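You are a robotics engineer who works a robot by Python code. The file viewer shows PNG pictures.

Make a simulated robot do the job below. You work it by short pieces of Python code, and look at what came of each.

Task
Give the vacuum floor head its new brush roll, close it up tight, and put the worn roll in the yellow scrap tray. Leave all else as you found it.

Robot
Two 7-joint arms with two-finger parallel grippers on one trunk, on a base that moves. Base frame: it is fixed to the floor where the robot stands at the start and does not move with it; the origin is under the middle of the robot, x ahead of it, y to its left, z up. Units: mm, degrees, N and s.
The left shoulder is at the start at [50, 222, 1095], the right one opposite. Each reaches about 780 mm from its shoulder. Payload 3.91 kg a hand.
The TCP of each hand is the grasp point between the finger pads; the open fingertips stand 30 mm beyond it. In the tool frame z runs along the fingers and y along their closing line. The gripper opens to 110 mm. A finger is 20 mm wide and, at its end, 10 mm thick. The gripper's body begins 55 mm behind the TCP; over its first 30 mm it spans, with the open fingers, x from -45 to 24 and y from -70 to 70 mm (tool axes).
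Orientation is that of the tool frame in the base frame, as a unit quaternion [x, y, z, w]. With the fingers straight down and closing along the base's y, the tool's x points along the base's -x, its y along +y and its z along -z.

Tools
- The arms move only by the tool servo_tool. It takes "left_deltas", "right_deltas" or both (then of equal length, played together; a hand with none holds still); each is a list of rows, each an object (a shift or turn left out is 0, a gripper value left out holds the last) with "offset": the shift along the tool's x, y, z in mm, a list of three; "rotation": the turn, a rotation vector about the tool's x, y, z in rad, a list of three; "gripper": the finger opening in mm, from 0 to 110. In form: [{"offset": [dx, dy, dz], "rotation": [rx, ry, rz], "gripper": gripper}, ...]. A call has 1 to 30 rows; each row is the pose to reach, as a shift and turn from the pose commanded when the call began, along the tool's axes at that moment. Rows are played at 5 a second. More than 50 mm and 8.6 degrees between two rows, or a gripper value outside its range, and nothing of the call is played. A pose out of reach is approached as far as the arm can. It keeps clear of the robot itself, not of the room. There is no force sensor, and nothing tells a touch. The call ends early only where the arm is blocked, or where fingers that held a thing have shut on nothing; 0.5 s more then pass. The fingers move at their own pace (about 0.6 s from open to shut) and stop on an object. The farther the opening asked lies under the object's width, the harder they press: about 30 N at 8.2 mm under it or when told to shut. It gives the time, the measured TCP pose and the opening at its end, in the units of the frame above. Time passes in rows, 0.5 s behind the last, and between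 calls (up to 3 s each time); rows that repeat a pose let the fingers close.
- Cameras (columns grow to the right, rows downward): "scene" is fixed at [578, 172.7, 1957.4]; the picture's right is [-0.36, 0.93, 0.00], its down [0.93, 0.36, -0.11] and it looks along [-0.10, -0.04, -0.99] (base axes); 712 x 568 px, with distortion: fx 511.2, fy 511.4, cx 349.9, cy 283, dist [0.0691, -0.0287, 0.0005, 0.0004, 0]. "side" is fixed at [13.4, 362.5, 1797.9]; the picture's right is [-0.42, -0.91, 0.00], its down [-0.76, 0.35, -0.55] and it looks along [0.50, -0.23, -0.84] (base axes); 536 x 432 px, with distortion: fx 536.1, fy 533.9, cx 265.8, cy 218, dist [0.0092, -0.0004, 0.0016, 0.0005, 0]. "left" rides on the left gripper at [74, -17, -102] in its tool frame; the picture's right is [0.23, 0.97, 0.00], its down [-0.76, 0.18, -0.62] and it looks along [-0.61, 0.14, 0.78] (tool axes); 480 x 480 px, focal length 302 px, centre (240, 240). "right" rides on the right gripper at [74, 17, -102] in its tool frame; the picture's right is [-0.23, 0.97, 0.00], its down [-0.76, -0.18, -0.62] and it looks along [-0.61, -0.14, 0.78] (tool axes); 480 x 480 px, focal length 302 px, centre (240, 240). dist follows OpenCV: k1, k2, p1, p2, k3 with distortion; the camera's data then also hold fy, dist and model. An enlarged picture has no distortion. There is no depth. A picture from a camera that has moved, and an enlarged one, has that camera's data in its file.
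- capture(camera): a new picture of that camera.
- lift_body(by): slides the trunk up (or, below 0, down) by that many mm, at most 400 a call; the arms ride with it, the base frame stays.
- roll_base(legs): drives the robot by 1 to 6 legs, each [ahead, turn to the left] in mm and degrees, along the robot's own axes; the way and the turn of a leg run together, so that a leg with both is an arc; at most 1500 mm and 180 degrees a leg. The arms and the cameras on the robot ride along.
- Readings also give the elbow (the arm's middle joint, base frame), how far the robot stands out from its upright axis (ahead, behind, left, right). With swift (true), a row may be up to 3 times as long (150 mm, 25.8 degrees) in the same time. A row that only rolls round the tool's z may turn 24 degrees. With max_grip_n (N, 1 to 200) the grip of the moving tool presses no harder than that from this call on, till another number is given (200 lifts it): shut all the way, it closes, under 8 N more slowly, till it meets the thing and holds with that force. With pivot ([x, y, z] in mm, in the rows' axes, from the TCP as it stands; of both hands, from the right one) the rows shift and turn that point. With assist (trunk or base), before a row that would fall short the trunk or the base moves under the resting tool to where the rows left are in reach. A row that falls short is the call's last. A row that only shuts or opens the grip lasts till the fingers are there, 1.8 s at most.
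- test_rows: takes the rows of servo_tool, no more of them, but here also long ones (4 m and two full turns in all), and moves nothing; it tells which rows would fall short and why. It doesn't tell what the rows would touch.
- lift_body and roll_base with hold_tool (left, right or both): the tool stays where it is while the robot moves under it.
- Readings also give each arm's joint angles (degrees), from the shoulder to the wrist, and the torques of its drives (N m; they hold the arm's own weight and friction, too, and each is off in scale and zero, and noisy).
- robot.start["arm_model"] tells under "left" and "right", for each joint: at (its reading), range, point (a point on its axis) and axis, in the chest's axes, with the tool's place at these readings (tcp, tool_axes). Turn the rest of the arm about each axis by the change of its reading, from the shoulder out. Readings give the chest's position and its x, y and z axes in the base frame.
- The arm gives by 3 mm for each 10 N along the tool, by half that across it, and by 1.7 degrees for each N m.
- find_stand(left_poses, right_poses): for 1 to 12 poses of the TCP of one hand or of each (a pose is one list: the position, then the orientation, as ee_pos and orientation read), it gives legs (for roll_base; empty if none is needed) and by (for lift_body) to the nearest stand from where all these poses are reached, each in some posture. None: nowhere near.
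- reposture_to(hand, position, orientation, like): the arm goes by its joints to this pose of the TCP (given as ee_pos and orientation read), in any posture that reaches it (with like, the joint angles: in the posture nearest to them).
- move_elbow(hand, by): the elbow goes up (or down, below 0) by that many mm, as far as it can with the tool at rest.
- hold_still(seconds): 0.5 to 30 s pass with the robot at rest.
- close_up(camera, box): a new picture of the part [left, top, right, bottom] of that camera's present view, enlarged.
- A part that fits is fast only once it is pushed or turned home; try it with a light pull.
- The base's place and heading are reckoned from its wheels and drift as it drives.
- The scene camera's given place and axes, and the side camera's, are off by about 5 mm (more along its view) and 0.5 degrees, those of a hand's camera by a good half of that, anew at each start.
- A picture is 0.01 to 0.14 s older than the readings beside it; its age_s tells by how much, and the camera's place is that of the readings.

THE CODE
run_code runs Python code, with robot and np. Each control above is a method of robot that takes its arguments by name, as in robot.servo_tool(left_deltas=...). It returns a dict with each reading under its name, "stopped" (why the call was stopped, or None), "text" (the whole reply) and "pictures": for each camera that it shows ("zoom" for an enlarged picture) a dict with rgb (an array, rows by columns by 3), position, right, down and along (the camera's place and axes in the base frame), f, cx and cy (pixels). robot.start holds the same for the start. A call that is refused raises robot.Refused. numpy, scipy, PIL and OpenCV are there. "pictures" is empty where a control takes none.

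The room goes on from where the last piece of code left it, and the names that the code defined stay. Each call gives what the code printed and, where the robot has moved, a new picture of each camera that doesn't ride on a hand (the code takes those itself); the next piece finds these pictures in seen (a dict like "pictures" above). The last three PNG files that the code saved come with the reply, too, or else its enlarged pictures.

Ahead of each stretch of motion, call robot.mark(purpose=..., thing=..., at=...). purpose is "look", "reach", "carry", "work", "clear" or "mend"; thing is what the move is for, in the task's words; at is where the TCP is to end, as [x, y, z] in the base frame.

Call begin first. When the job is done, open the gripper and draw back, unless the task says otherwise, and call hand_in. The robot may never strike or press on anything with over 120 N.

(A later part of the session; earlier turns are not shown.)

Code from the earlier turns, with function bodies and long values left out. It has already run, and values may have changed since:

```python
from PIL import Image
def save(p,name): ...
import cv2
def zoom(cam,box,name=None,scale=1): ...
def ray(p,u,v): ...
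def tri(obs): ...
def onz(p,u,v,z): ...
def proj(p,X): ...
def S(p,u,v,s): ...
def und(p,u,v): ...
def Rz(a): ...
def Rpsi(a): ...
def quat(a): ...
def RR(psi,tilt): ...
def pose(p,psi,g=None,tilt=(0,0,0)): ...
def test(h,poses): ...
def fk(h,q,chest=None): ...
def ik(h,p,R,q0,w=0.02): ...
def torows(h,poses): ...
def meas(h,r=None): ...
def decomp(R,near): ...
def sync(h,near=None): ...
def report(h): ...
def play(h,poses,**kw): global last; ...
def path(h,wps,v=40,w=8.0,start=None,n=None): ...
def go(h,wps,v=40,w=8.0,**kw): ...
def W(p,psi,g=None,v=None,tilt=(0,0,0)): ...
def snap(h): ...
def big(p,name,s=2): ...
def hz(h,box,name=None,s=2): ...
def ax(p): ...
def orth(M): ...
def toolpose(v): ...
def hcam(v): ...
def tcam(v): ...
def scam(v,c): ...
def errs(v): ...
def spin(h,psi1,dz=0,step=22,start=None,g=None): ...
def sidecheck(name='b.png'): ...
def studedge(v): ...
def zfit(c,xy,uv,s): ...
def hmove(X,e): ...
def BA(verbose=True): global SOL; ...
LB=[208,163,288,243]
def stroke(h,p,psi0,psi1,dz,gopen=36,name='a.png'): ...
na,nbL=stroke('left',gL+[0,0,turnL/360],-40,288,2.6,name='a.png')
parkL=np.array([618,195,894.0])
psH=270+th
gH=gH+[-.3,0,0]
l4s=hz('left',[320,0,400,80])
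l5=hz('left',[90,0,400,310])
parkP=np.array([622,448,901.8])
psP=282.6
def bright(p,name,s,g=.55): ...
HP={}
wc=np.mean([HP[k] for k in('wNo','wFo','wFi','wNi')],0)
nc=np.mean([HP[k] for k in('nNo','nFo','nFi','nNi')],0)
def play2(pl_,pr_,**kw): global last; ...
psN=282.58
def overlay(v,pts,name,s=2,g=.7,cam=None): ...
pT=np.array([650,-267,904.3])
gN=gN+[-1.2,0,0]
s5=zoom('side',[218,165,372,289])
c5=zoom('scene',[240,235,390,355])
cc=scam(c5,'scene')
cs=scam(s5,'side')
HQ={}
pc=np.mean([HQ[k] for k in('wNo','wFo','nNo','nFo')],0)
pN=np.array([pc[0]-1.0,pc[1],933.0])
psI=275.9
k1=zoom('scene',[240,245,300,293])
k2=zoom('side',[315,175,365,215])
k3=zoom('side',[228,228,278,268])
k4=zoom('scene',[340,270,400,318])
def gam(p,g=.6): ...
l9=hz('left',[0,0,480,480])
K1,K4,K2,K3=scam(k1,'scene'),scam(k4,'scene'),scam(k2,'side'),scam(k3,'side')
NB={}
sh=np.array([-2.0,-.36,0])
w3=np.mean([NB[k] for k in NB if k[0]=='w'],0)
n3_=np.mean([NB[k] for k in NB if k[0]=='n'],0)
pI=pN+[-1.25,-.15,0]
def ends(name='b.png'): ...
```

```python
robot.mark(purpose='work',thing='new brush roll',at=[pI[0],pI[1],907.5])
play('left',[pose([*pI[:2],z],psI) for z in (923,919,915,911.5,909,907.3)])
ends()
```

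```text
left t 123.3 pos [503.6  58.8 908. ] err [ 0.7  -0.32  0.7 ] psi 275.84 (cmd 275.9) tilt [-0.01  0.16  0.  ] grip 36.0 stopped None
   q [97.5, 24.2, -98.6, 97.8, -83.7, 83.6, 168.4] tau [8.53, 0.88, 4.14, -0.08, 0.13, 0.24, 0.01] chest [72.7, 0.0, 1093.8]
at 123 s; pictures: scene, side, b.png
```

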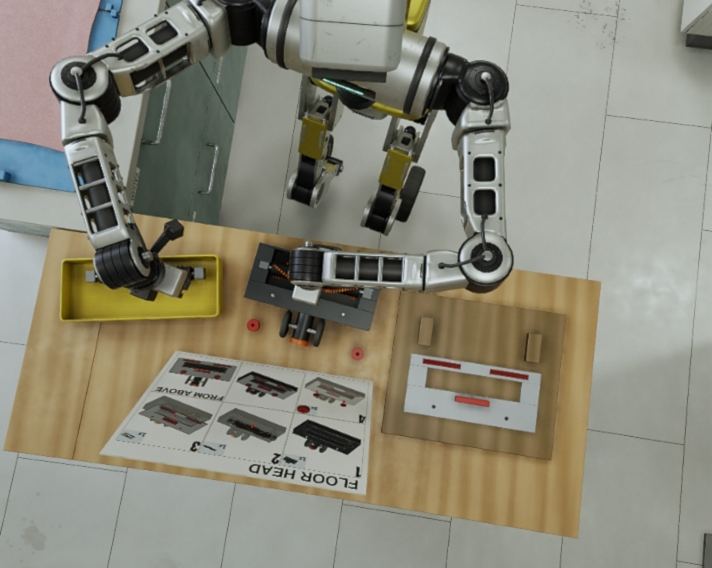

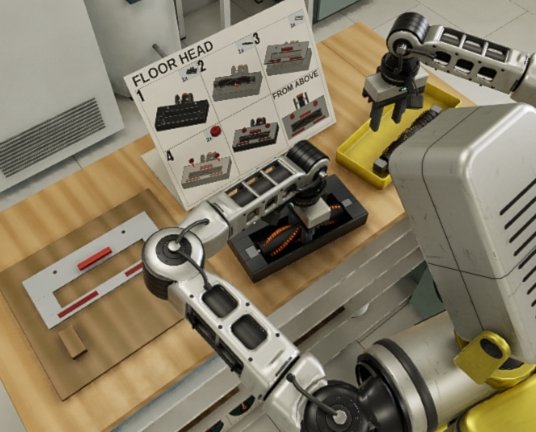

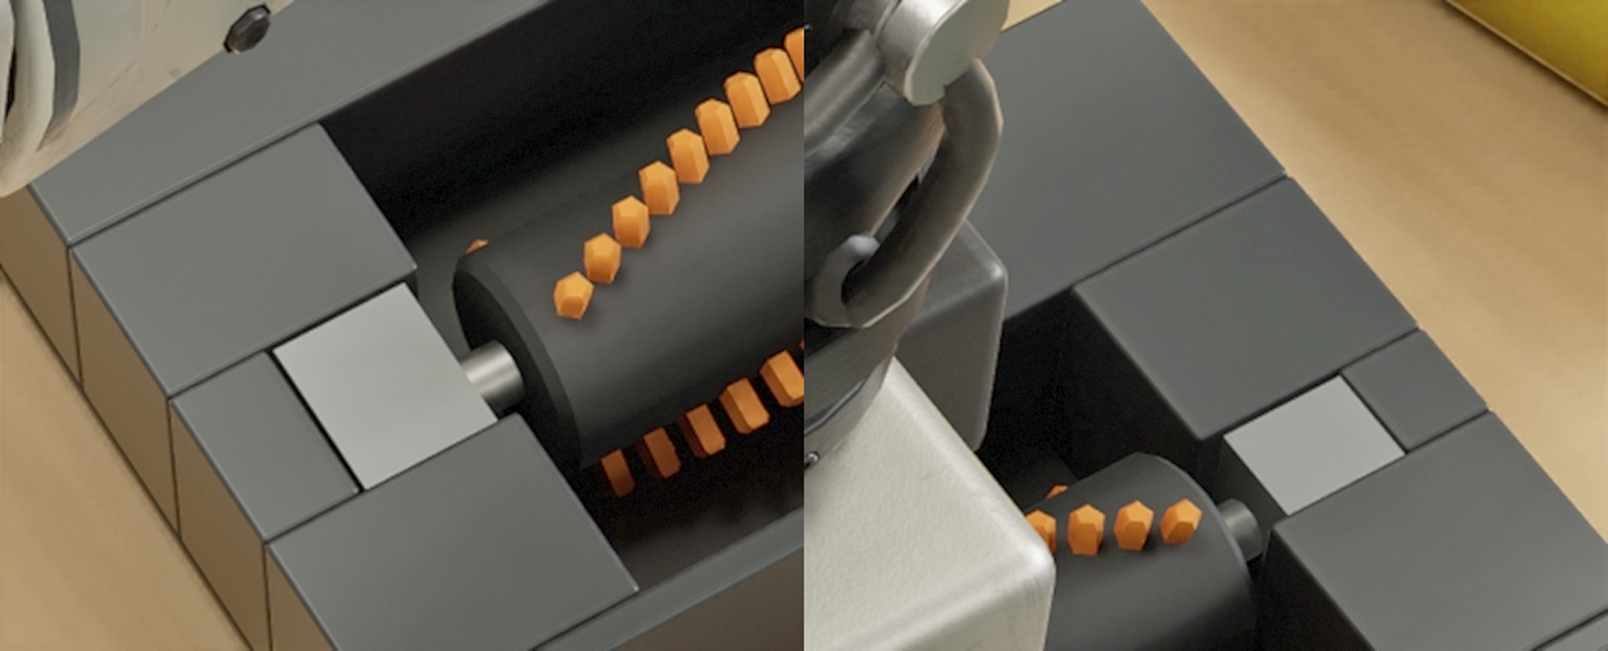

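```python
robot.mark(purpose='reach',thing='sole plate of the floor head',at=list(parkP))
play('left',[pose([*pI[:2],908.5],psI,43)]+path('left',[W([*pI[:2],970],psI,43,v=22),W([622,448,965],psP,30),W(parkP,psP,30,v=18)]))
l10=hz('left',[90,0,400,310])
Image.fromarray(cv2.resize(l10['rgb']//2+l5['rgb']//2,None,fx=2,fy=2)).save('a.png')
s6=zoom('side',[218,165,372,289]);bright(s6,'b.png',2.5)
c6=zoom('scene',[240,235,390,355]);bright(c6,'c.png',2)
```

```text
left t 127.5 pos [622.5 449.5 902.3] err [0.5 1.5 0.5] psi 282.59 (cmd 282.6) tilt [0.07 0.09 0.  ] grip 29.9 stopped None
   q [92.8, 48.3, -97.2, 49.1, -85.3, 87.4, 103.0] tau [9.45, 0.17, 3.34, 0.02, 0.01, -0.07, 0.05] chest [72.7, 0.1, 1094.0]
at 127 s; pictures: scene, side, a.png, b.png, c.png
```

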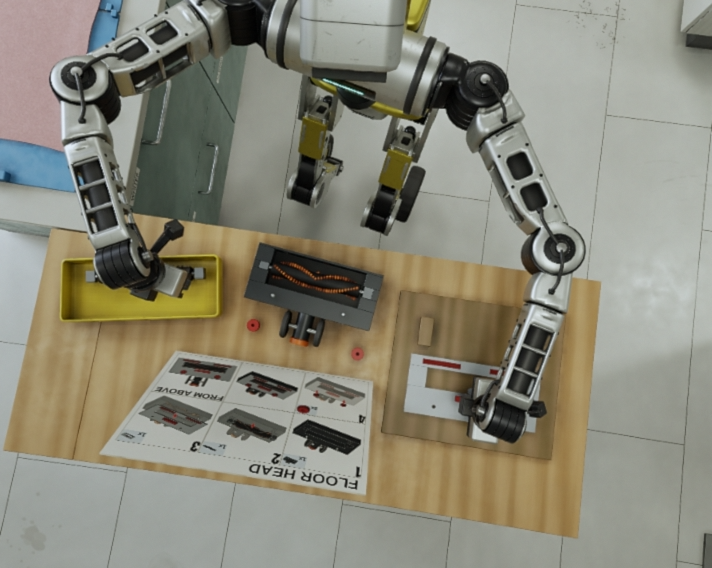

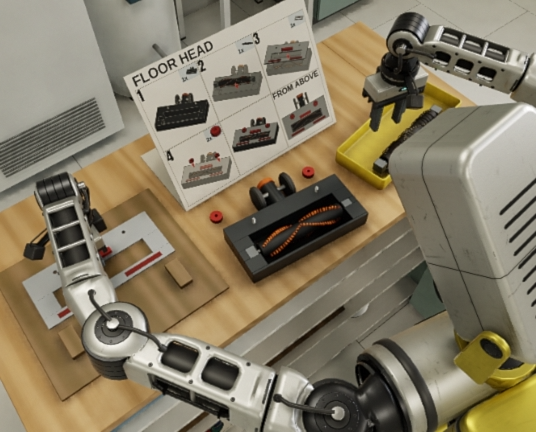

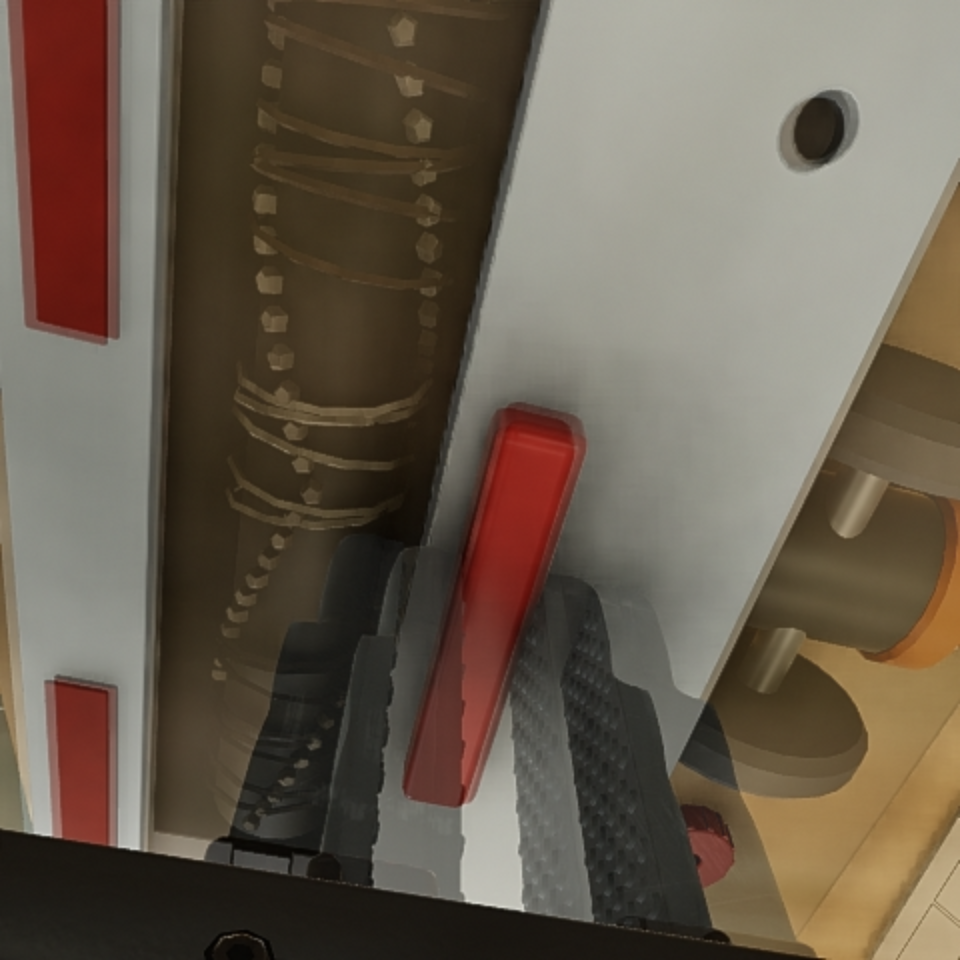

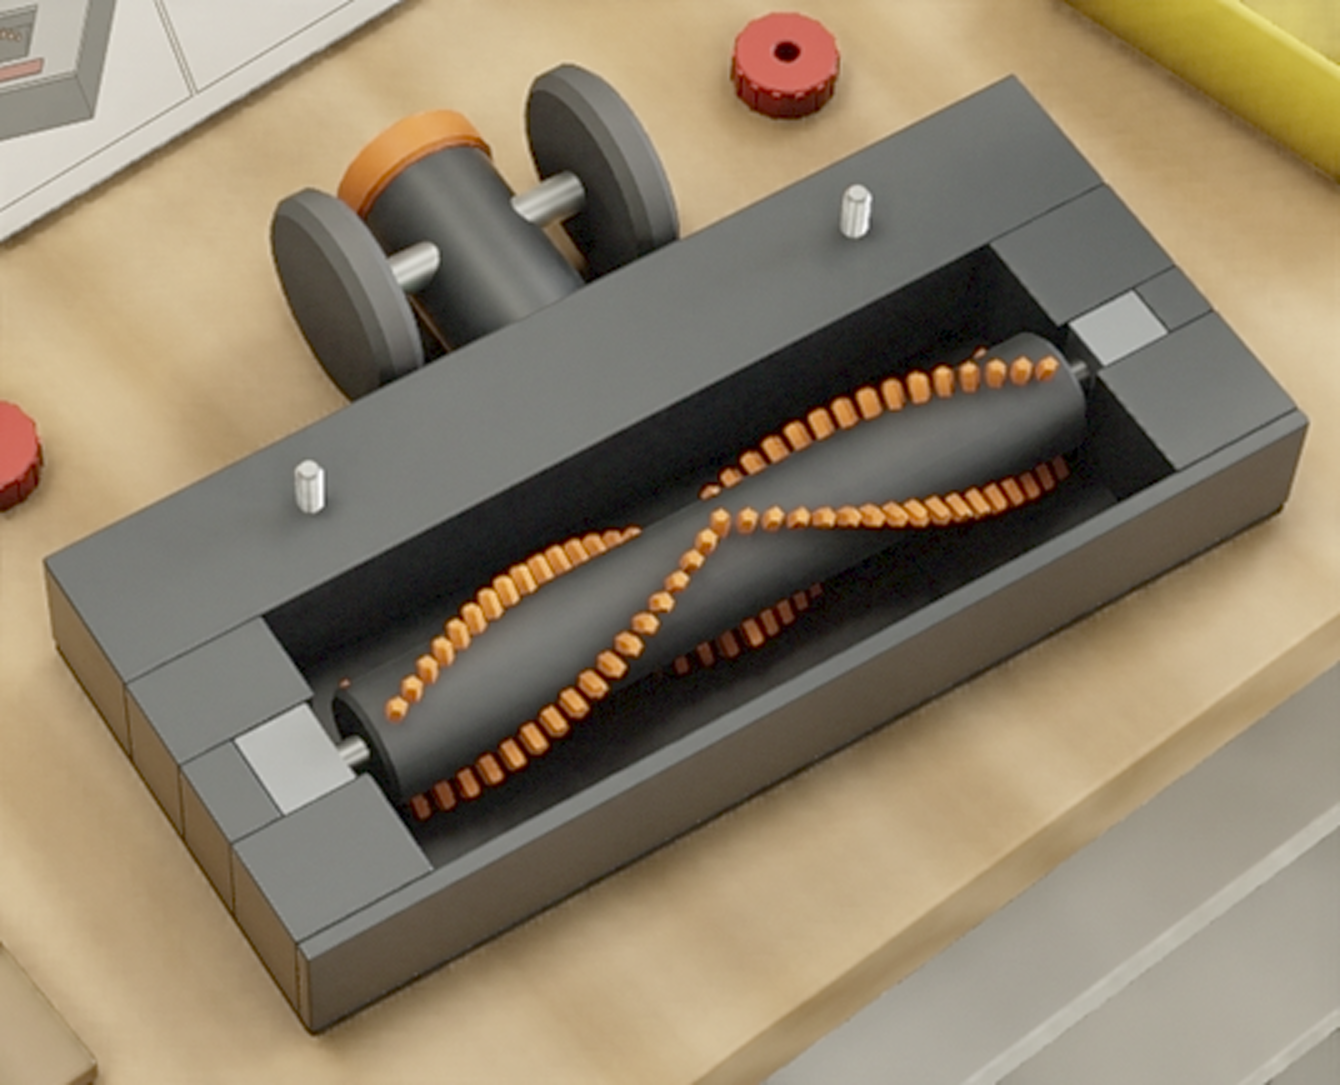

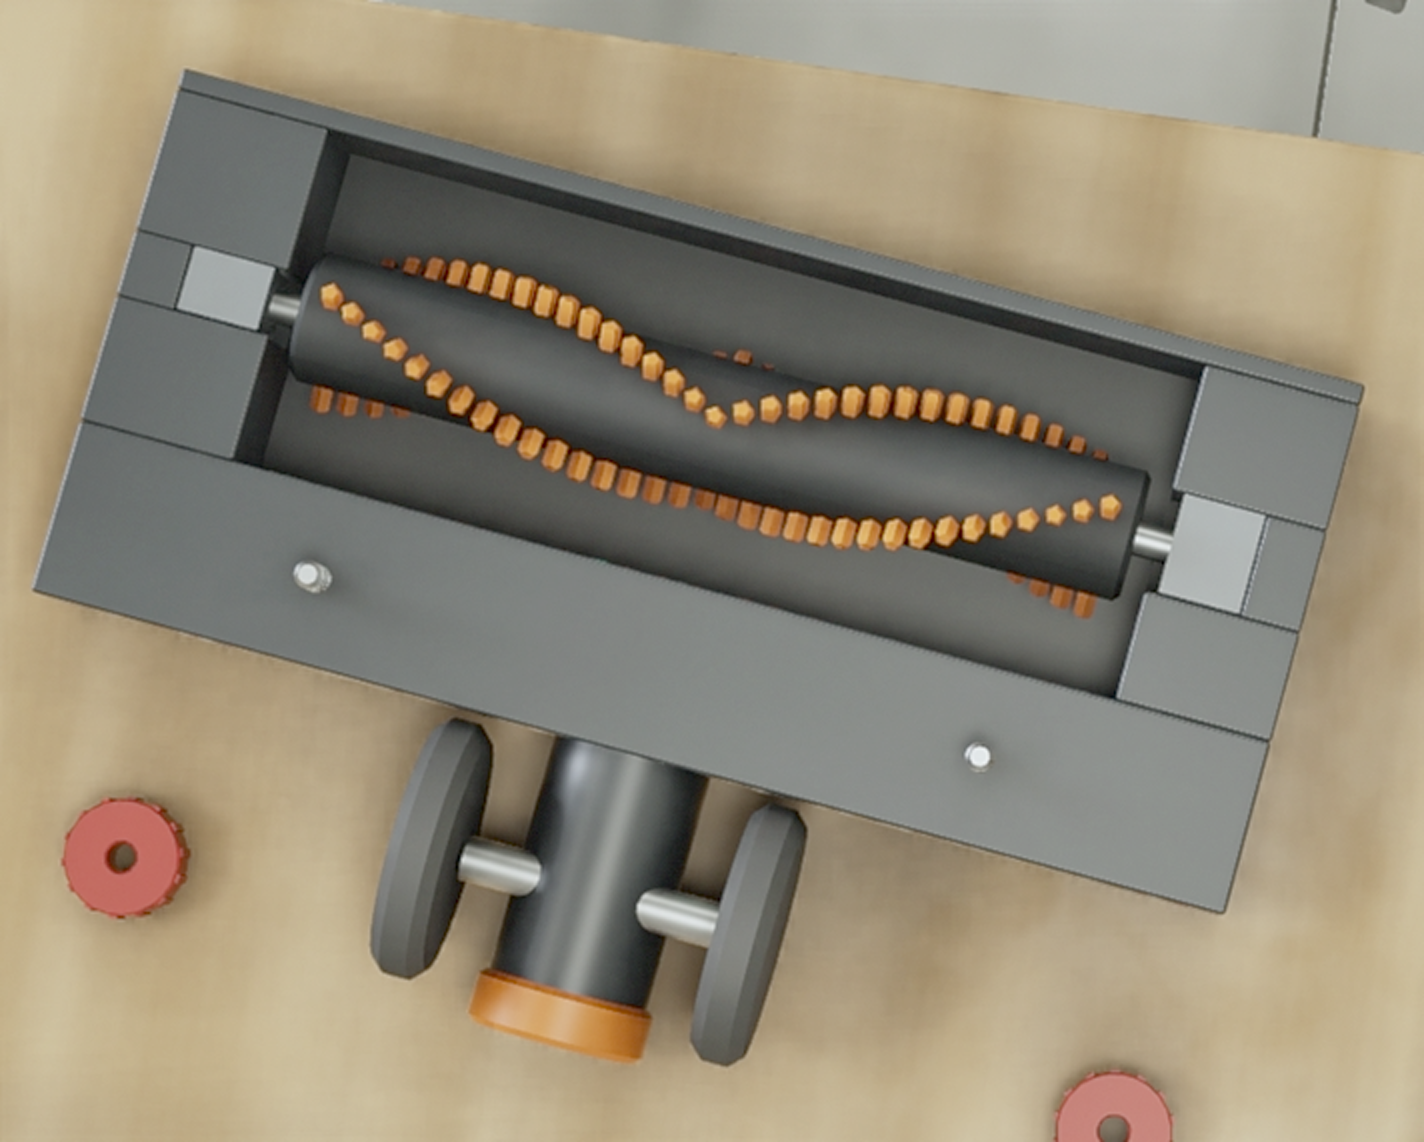

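```python
cc=scam(c6,'scene')
sR=onz(*S(cc,308,574,2),912.3);sL=onz(*S(cc,980,756.5,2),912.3);print(sR,sL)
shift=(sR+sL)/2-np.array([563.05,65.33,912.3]);print(shift)
pH=gH+shift+[0,.5,0]
robot.mark(purpose='carry',thing='sole plate of the floor head',at=list(pH))
a=pose(parkP+[-.7,-.6,0],psP,0)
play('left',[pose(a['p'],psP,24),a]+path('left',[W([621,447,965],psP,v=20),W([585,380,985],281),W([*(pH[:2]+[0,10]),985],psH),W([*pH[:2],962],psH,v=14),W(pH+[0,0,17],psH,v=6)],start=a))
l11=hz('left',[320,0,400,80])
Image.fromarray(np.hstack([l4s['rgb'],l11['rgb']])).save('a.png')
k1=zoom('scene',[243,276,293,316]);k4=zoom('scene',[330,297,380,337])
Image.fromarray(np.hstack([gam(k1,.8),gam(k4,.8)])).save('b.png')
s7=zoom('side',[218,165,372,289]);bright(s7,'c.png',2.5,.8)
```

```text
[568.14 -10.3  912.3 ] [552.66 138.88 912.3 ]
[-2.65 -1.04  0.  ]
left t 132.4 pos [536.9  62.2 951.2] err [ 0.66 -0.29 -0.1 ] psi 276.00 (cmd 275.9) tilt [0.16 0.01 0.  ] grip 11.3 stopped None
   q [100.4, 22.1, -95.6, 88.6, -80.4, 88.8, 161.7] tau [9.71, 0.77, 4.79, -1.24, -0.01, -0.06, -0.01] chest [72.8, 0.1, 1093.5]
at 132 s; pictures: scene, side, a.png, b.png, c.png
```

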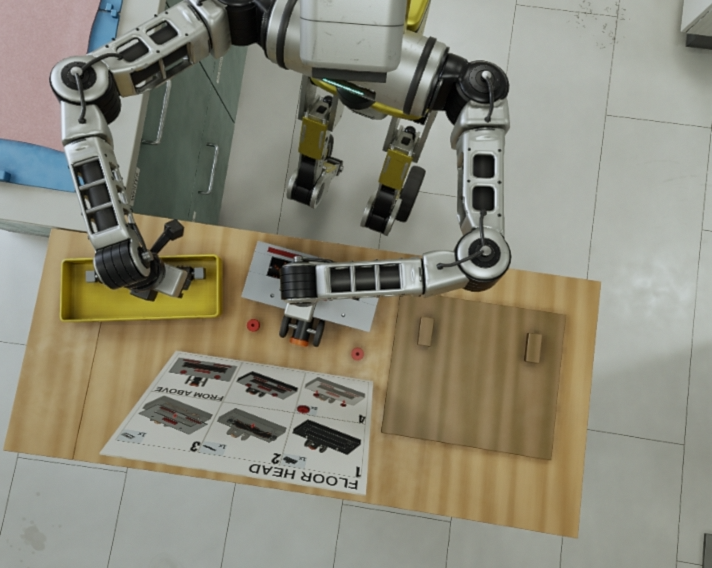

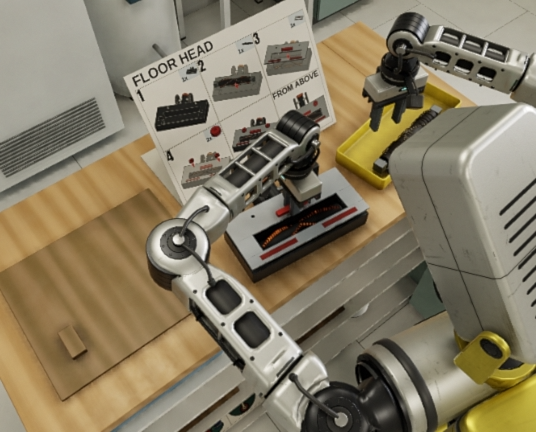

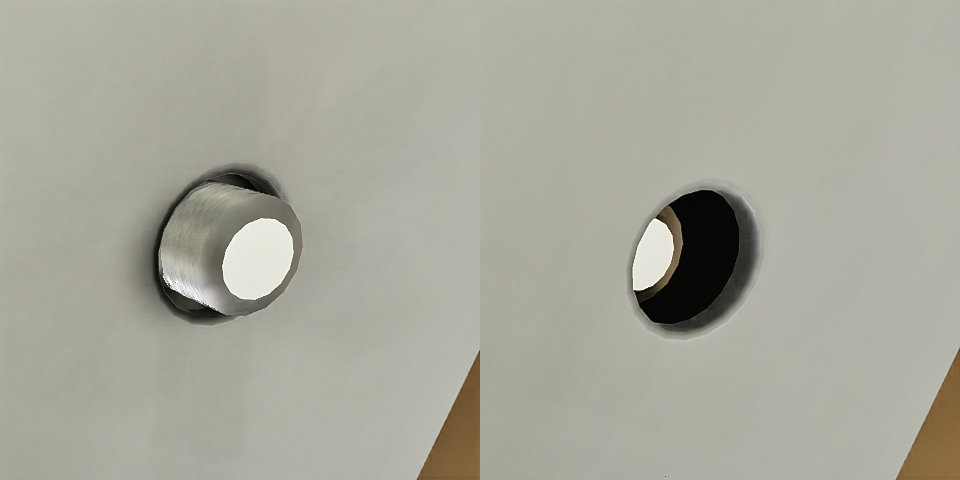

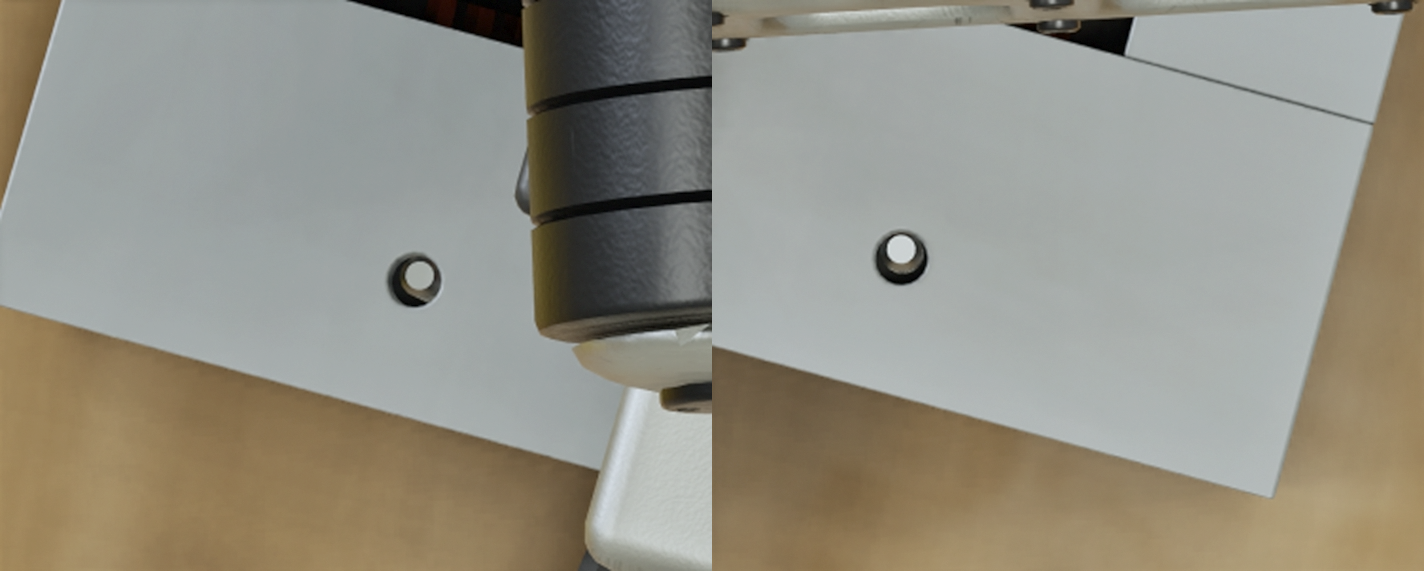

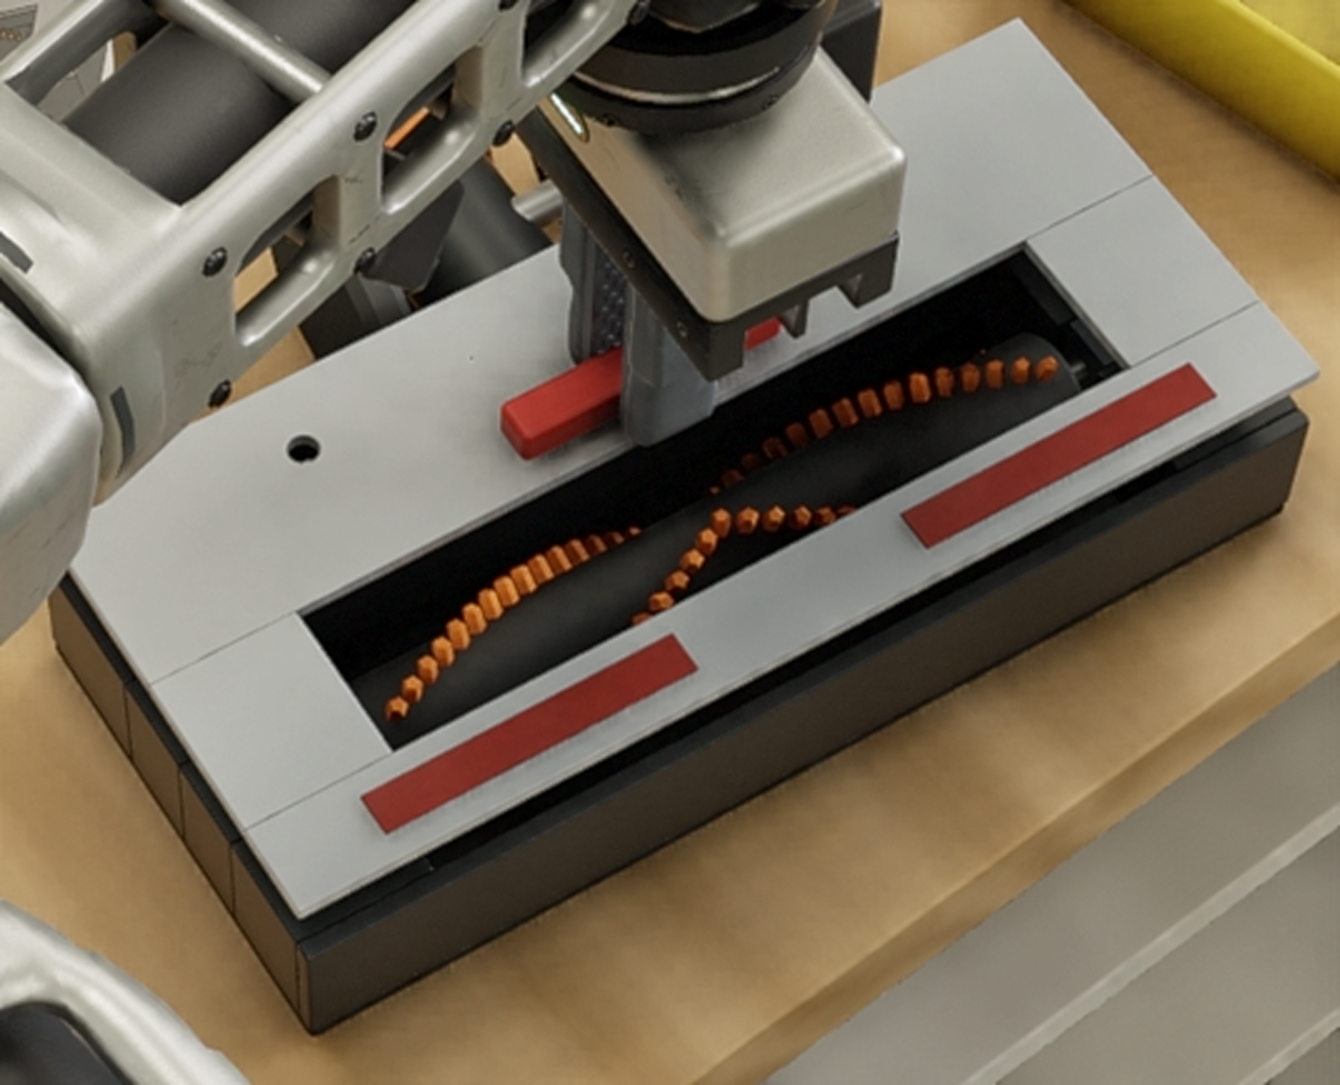

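```python
K1,K4=scam(k1,'scene'),scam(k4,'scene')
dR=onz(K1,419.5,274.5,912.3)-onz(K1,414.5,279.5,918.7);dL=onz(K4,901-712,248.5,912.3)-onz(K4,901.5-712,257.5,918.7)
print(dR,dL)
d=(dR+dL)/2;d[2]=0;dpsi=-np.degrees((dL[0]-dR[0])/150);print(d,dpsi)
pH2=pH+d;psH2=psH+dpsi
play('left',[pose(pH2+[0,0,z],psH2) for z in (16,14.5,12.5,9.5)])
k1=zoom('scene',[243,276,293,316]);k4=zoom('scene',[330,297,380,337])
Image.fromarray(np.hstack([gam(k1,.8),gam(k4,.8)])).save('b.png');hz('left',[320,0,400,80],'a.png',1)
s7=zoom('side',[218,165,372,289]);bright(s7,'c.png',2,.8)
```

```text
[-1.02 -0.69 -6.4 ] [-1.36 -0.7  -6.4 ]
[-1.19 -0.7   0.  ] 0.13128700999794352
left t 133.7 pos [535.5  60.4 944.1] err [ 0.45 -1.39  0.3 ] psi 276.08 (cmd 276.1) tilt [ 0.25 -0.07  0.  ] grip 11.3 stopped None
   q [99.9, 22.0, -96.0, 89.2, -81.0, 88.1, 162.4] tau [9.4, 0.6, 4.83, -1.05, 0.13, -0.06, -0.06] chest [72.8, 0.1, 1093.6]
at 134 s; pictures: scene, side, b.png, a.png, c.png
```

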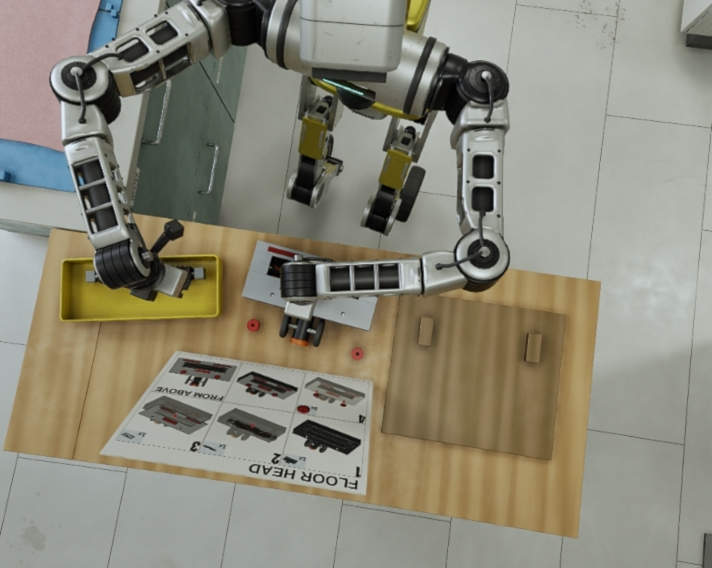

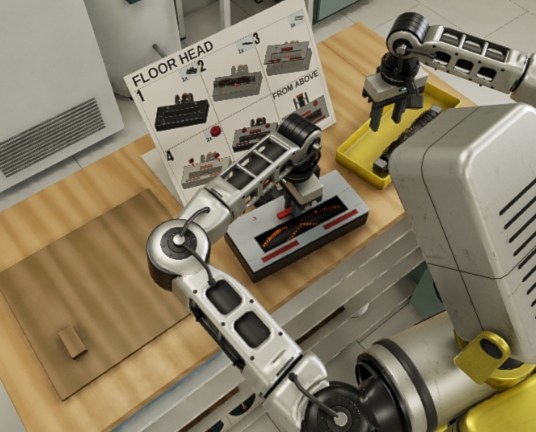

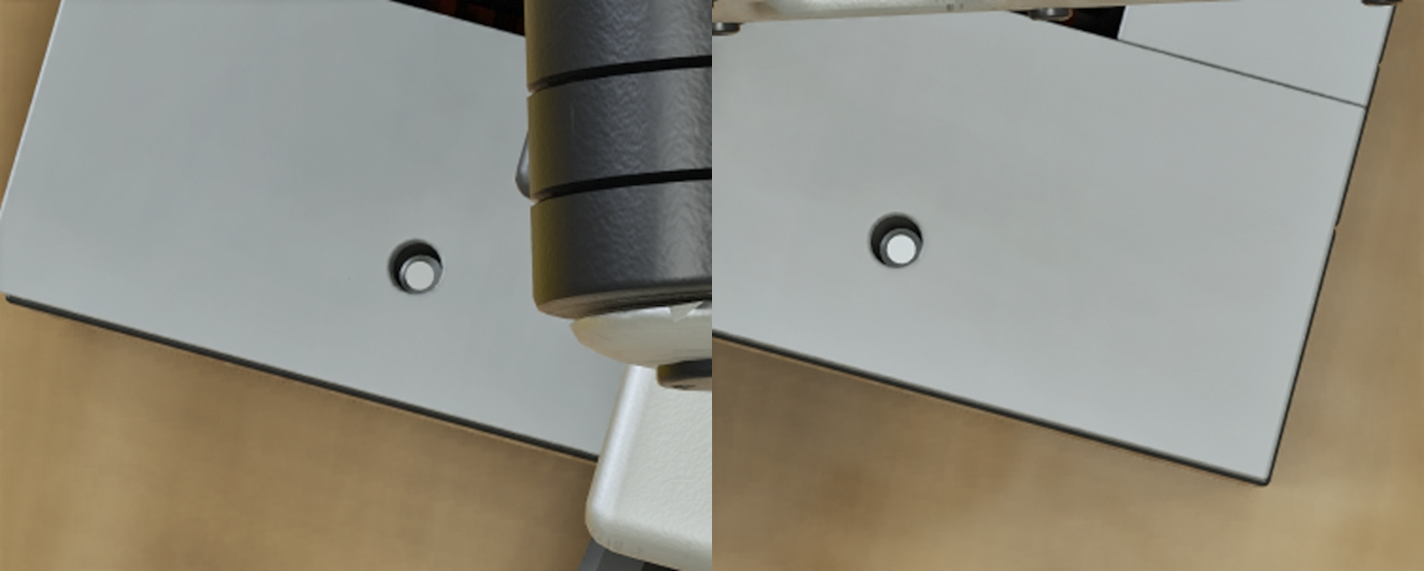

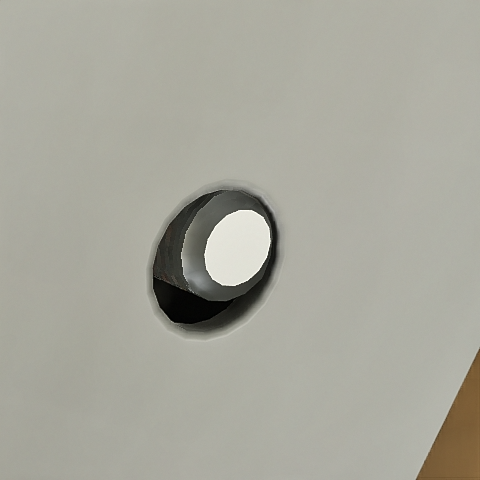

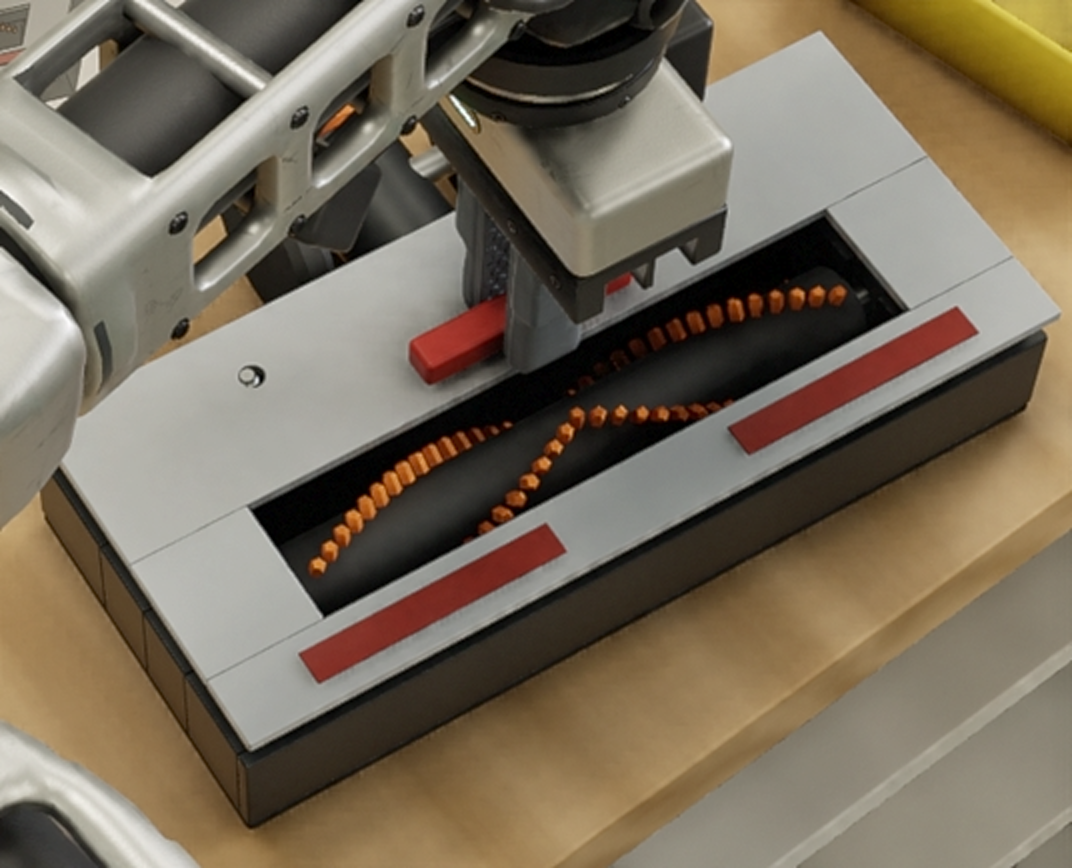

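```python
pH3=pH2+[.4,.6,0]
play('left',[pose(pH3+[0,0,z],psH2) for z in (7,4,1,-1.5)])
k1=zoom('scene',[243,276,293,316]);k4=zoom('scene',[330,297,380,337])
Image.fromarray(np.hstack([gam(k1,.8),gam(k4,.8)])).save('b.png');l12=hz('left',[320,0,400,80])
Image.fromarray(np.hstack([l4s['rgb'],l12['rgb']])).save('a.png')
s7=zoom('side',[218,165,372,289]);bright(s7,'c.png',2.5,.8)
```

```text
left t 134.7 pos [535.5  61.8 934.1] err [ 0.05 -0.59  1.3 ] psi 276.00 (cmd 276.1) tilt [ 0.09 -0.08  0.  ] grip 11.3 stopped None
   q [98.9, 22.2, -96.5, 89.4, -81.8, 87.1, 162.3] tau [8.33, -0.68, 4.04, -1.04, -0.01, -0.18, -0.02] chest [72.5, 0.2, 1093.6]
at 135 s; pictures: scene, side, b.png, a.png, c.png
```

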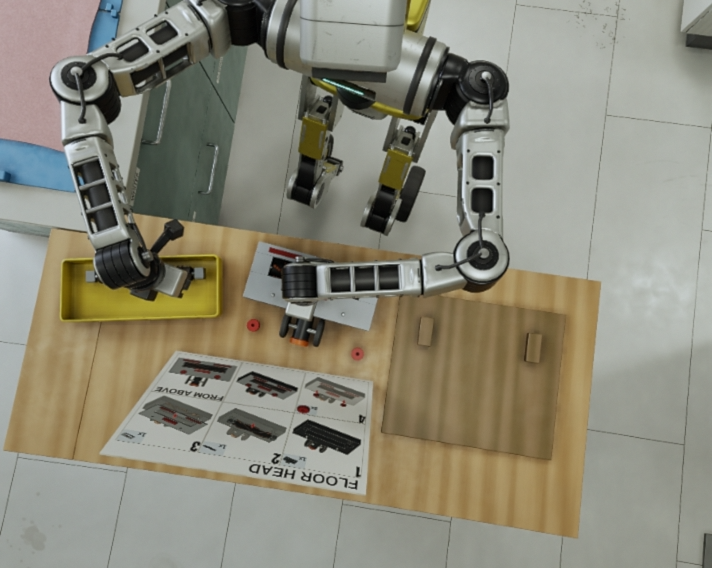

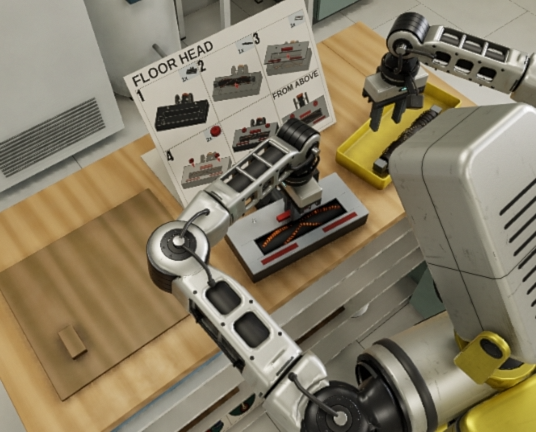

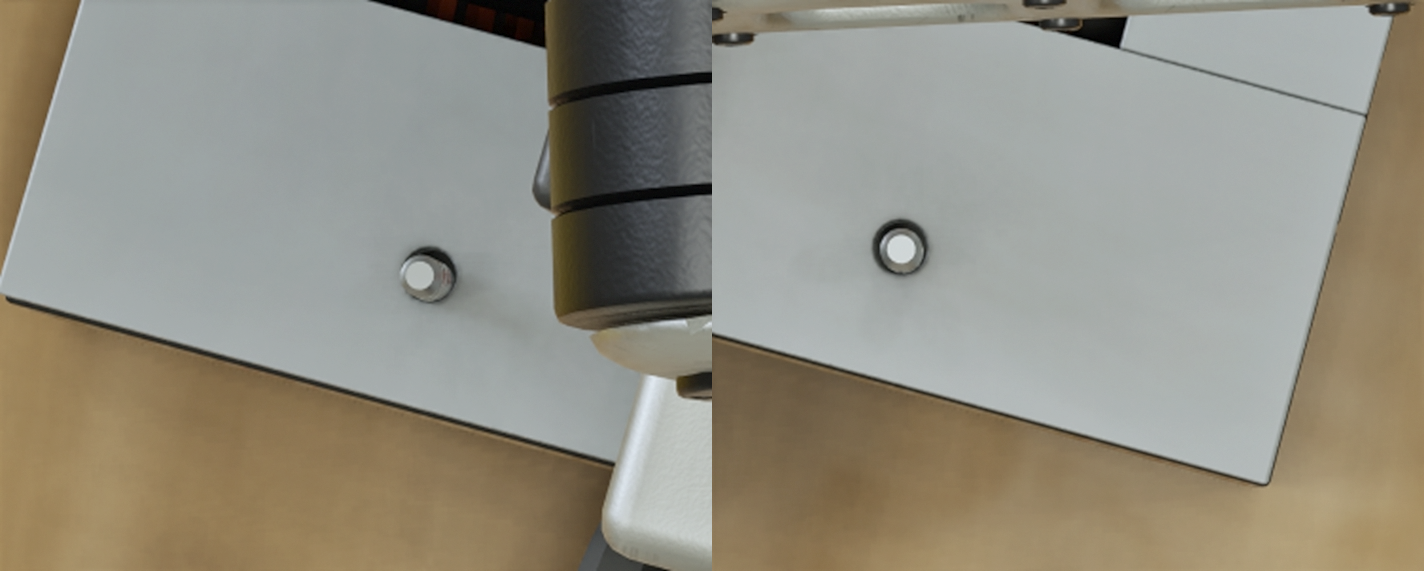

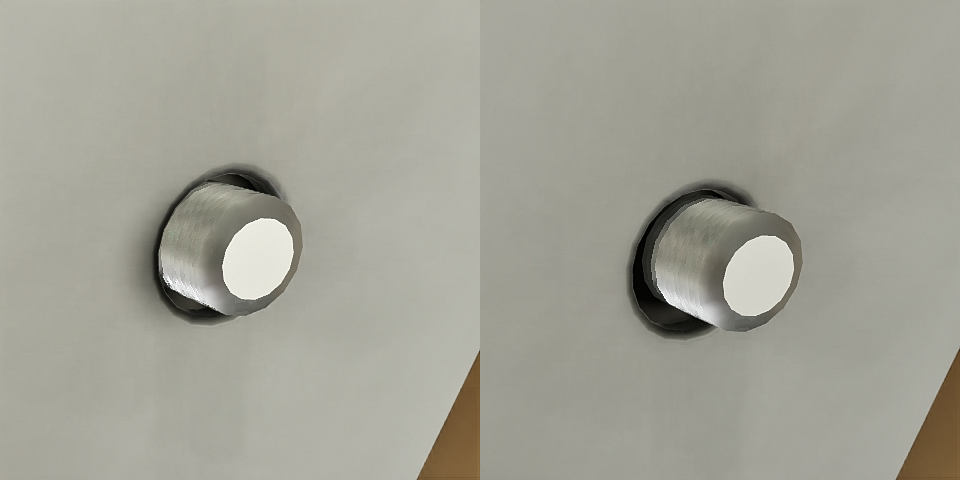

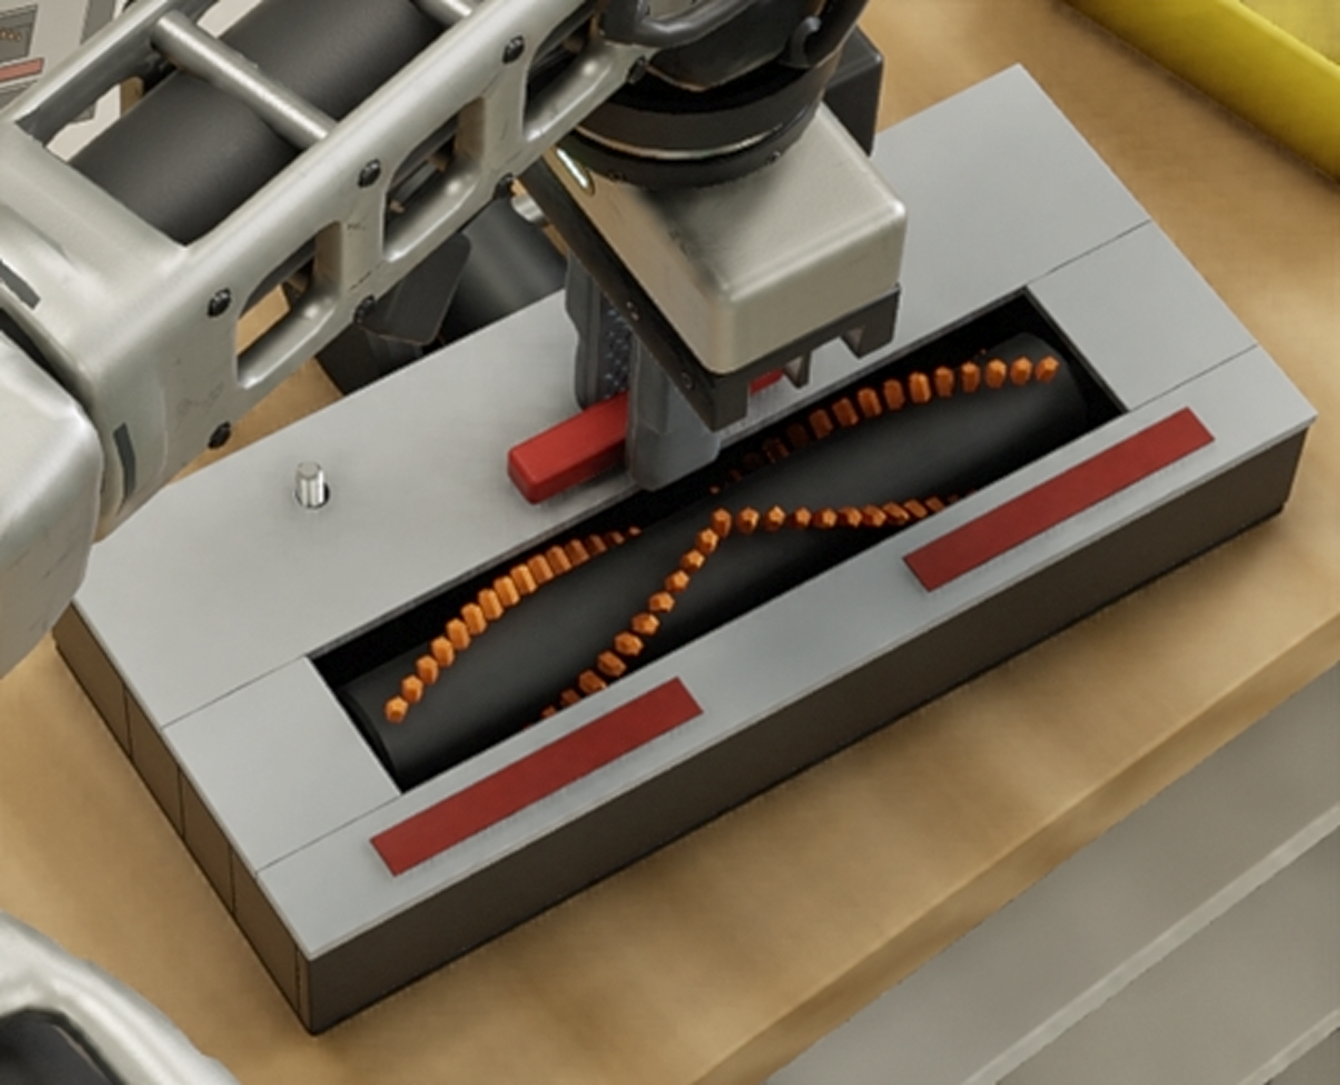

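```python
k5=zoom('scene',[335,335,380,371]);im=k5['rgb'].astype(int);m=((im[...,0]-im[...,1])>70)&(im[...,1]<im[...,2]+25)
ys,xs=np.nonzero(m);print(onz(scam(k5,'scene'),xs.mean(),ys.mean(),868),m.sum())
robot.mark(purpose='reach',thing='left nut of the floor head',at=list(parkL))
qL=parkL+[-.3,-.3,-.6]
play('left',[pose(pH3,psH2,32)]+path('left',[W([*pH3[:2],975],psH2,38,v=22),W([*qL[:2],975],288,38),W(qL,288,38,v=22)]))
l13=hz('left',LB)
Image.fromarray(cv2.resize(np.hstack([nbL['rgb'],l13['rgb']]),None,fx=1.5,fy=1.5)).save('a.png')
print((proj(tcam(l13),[0,0,20.2])+.5)*1.5-.5)
c8=zoom('scene',[240,235,390,355],'c.png',2)
```

```text
[618.07 195.37 868.  ] 28542
left t 137.6 pos [618.7 196.1 893. ] err [ 1.   1.4 -0.4] psi 288.07 (cmd 288.0) tilt [0.16 0.03 0.  ] grip 38.1 stopped None
   q [94.3, 31.7, -99.6, 72.2, -84.4, 84.2, 147.8] tau [10.28, 0.33, 4.4, -0.5, 0.01, -0.01, -0.02] chest [72.7, 0.3, 1093.1]
[354.32 415.22]
at 138 s; pictures: scene, side, a.png, c.png
```

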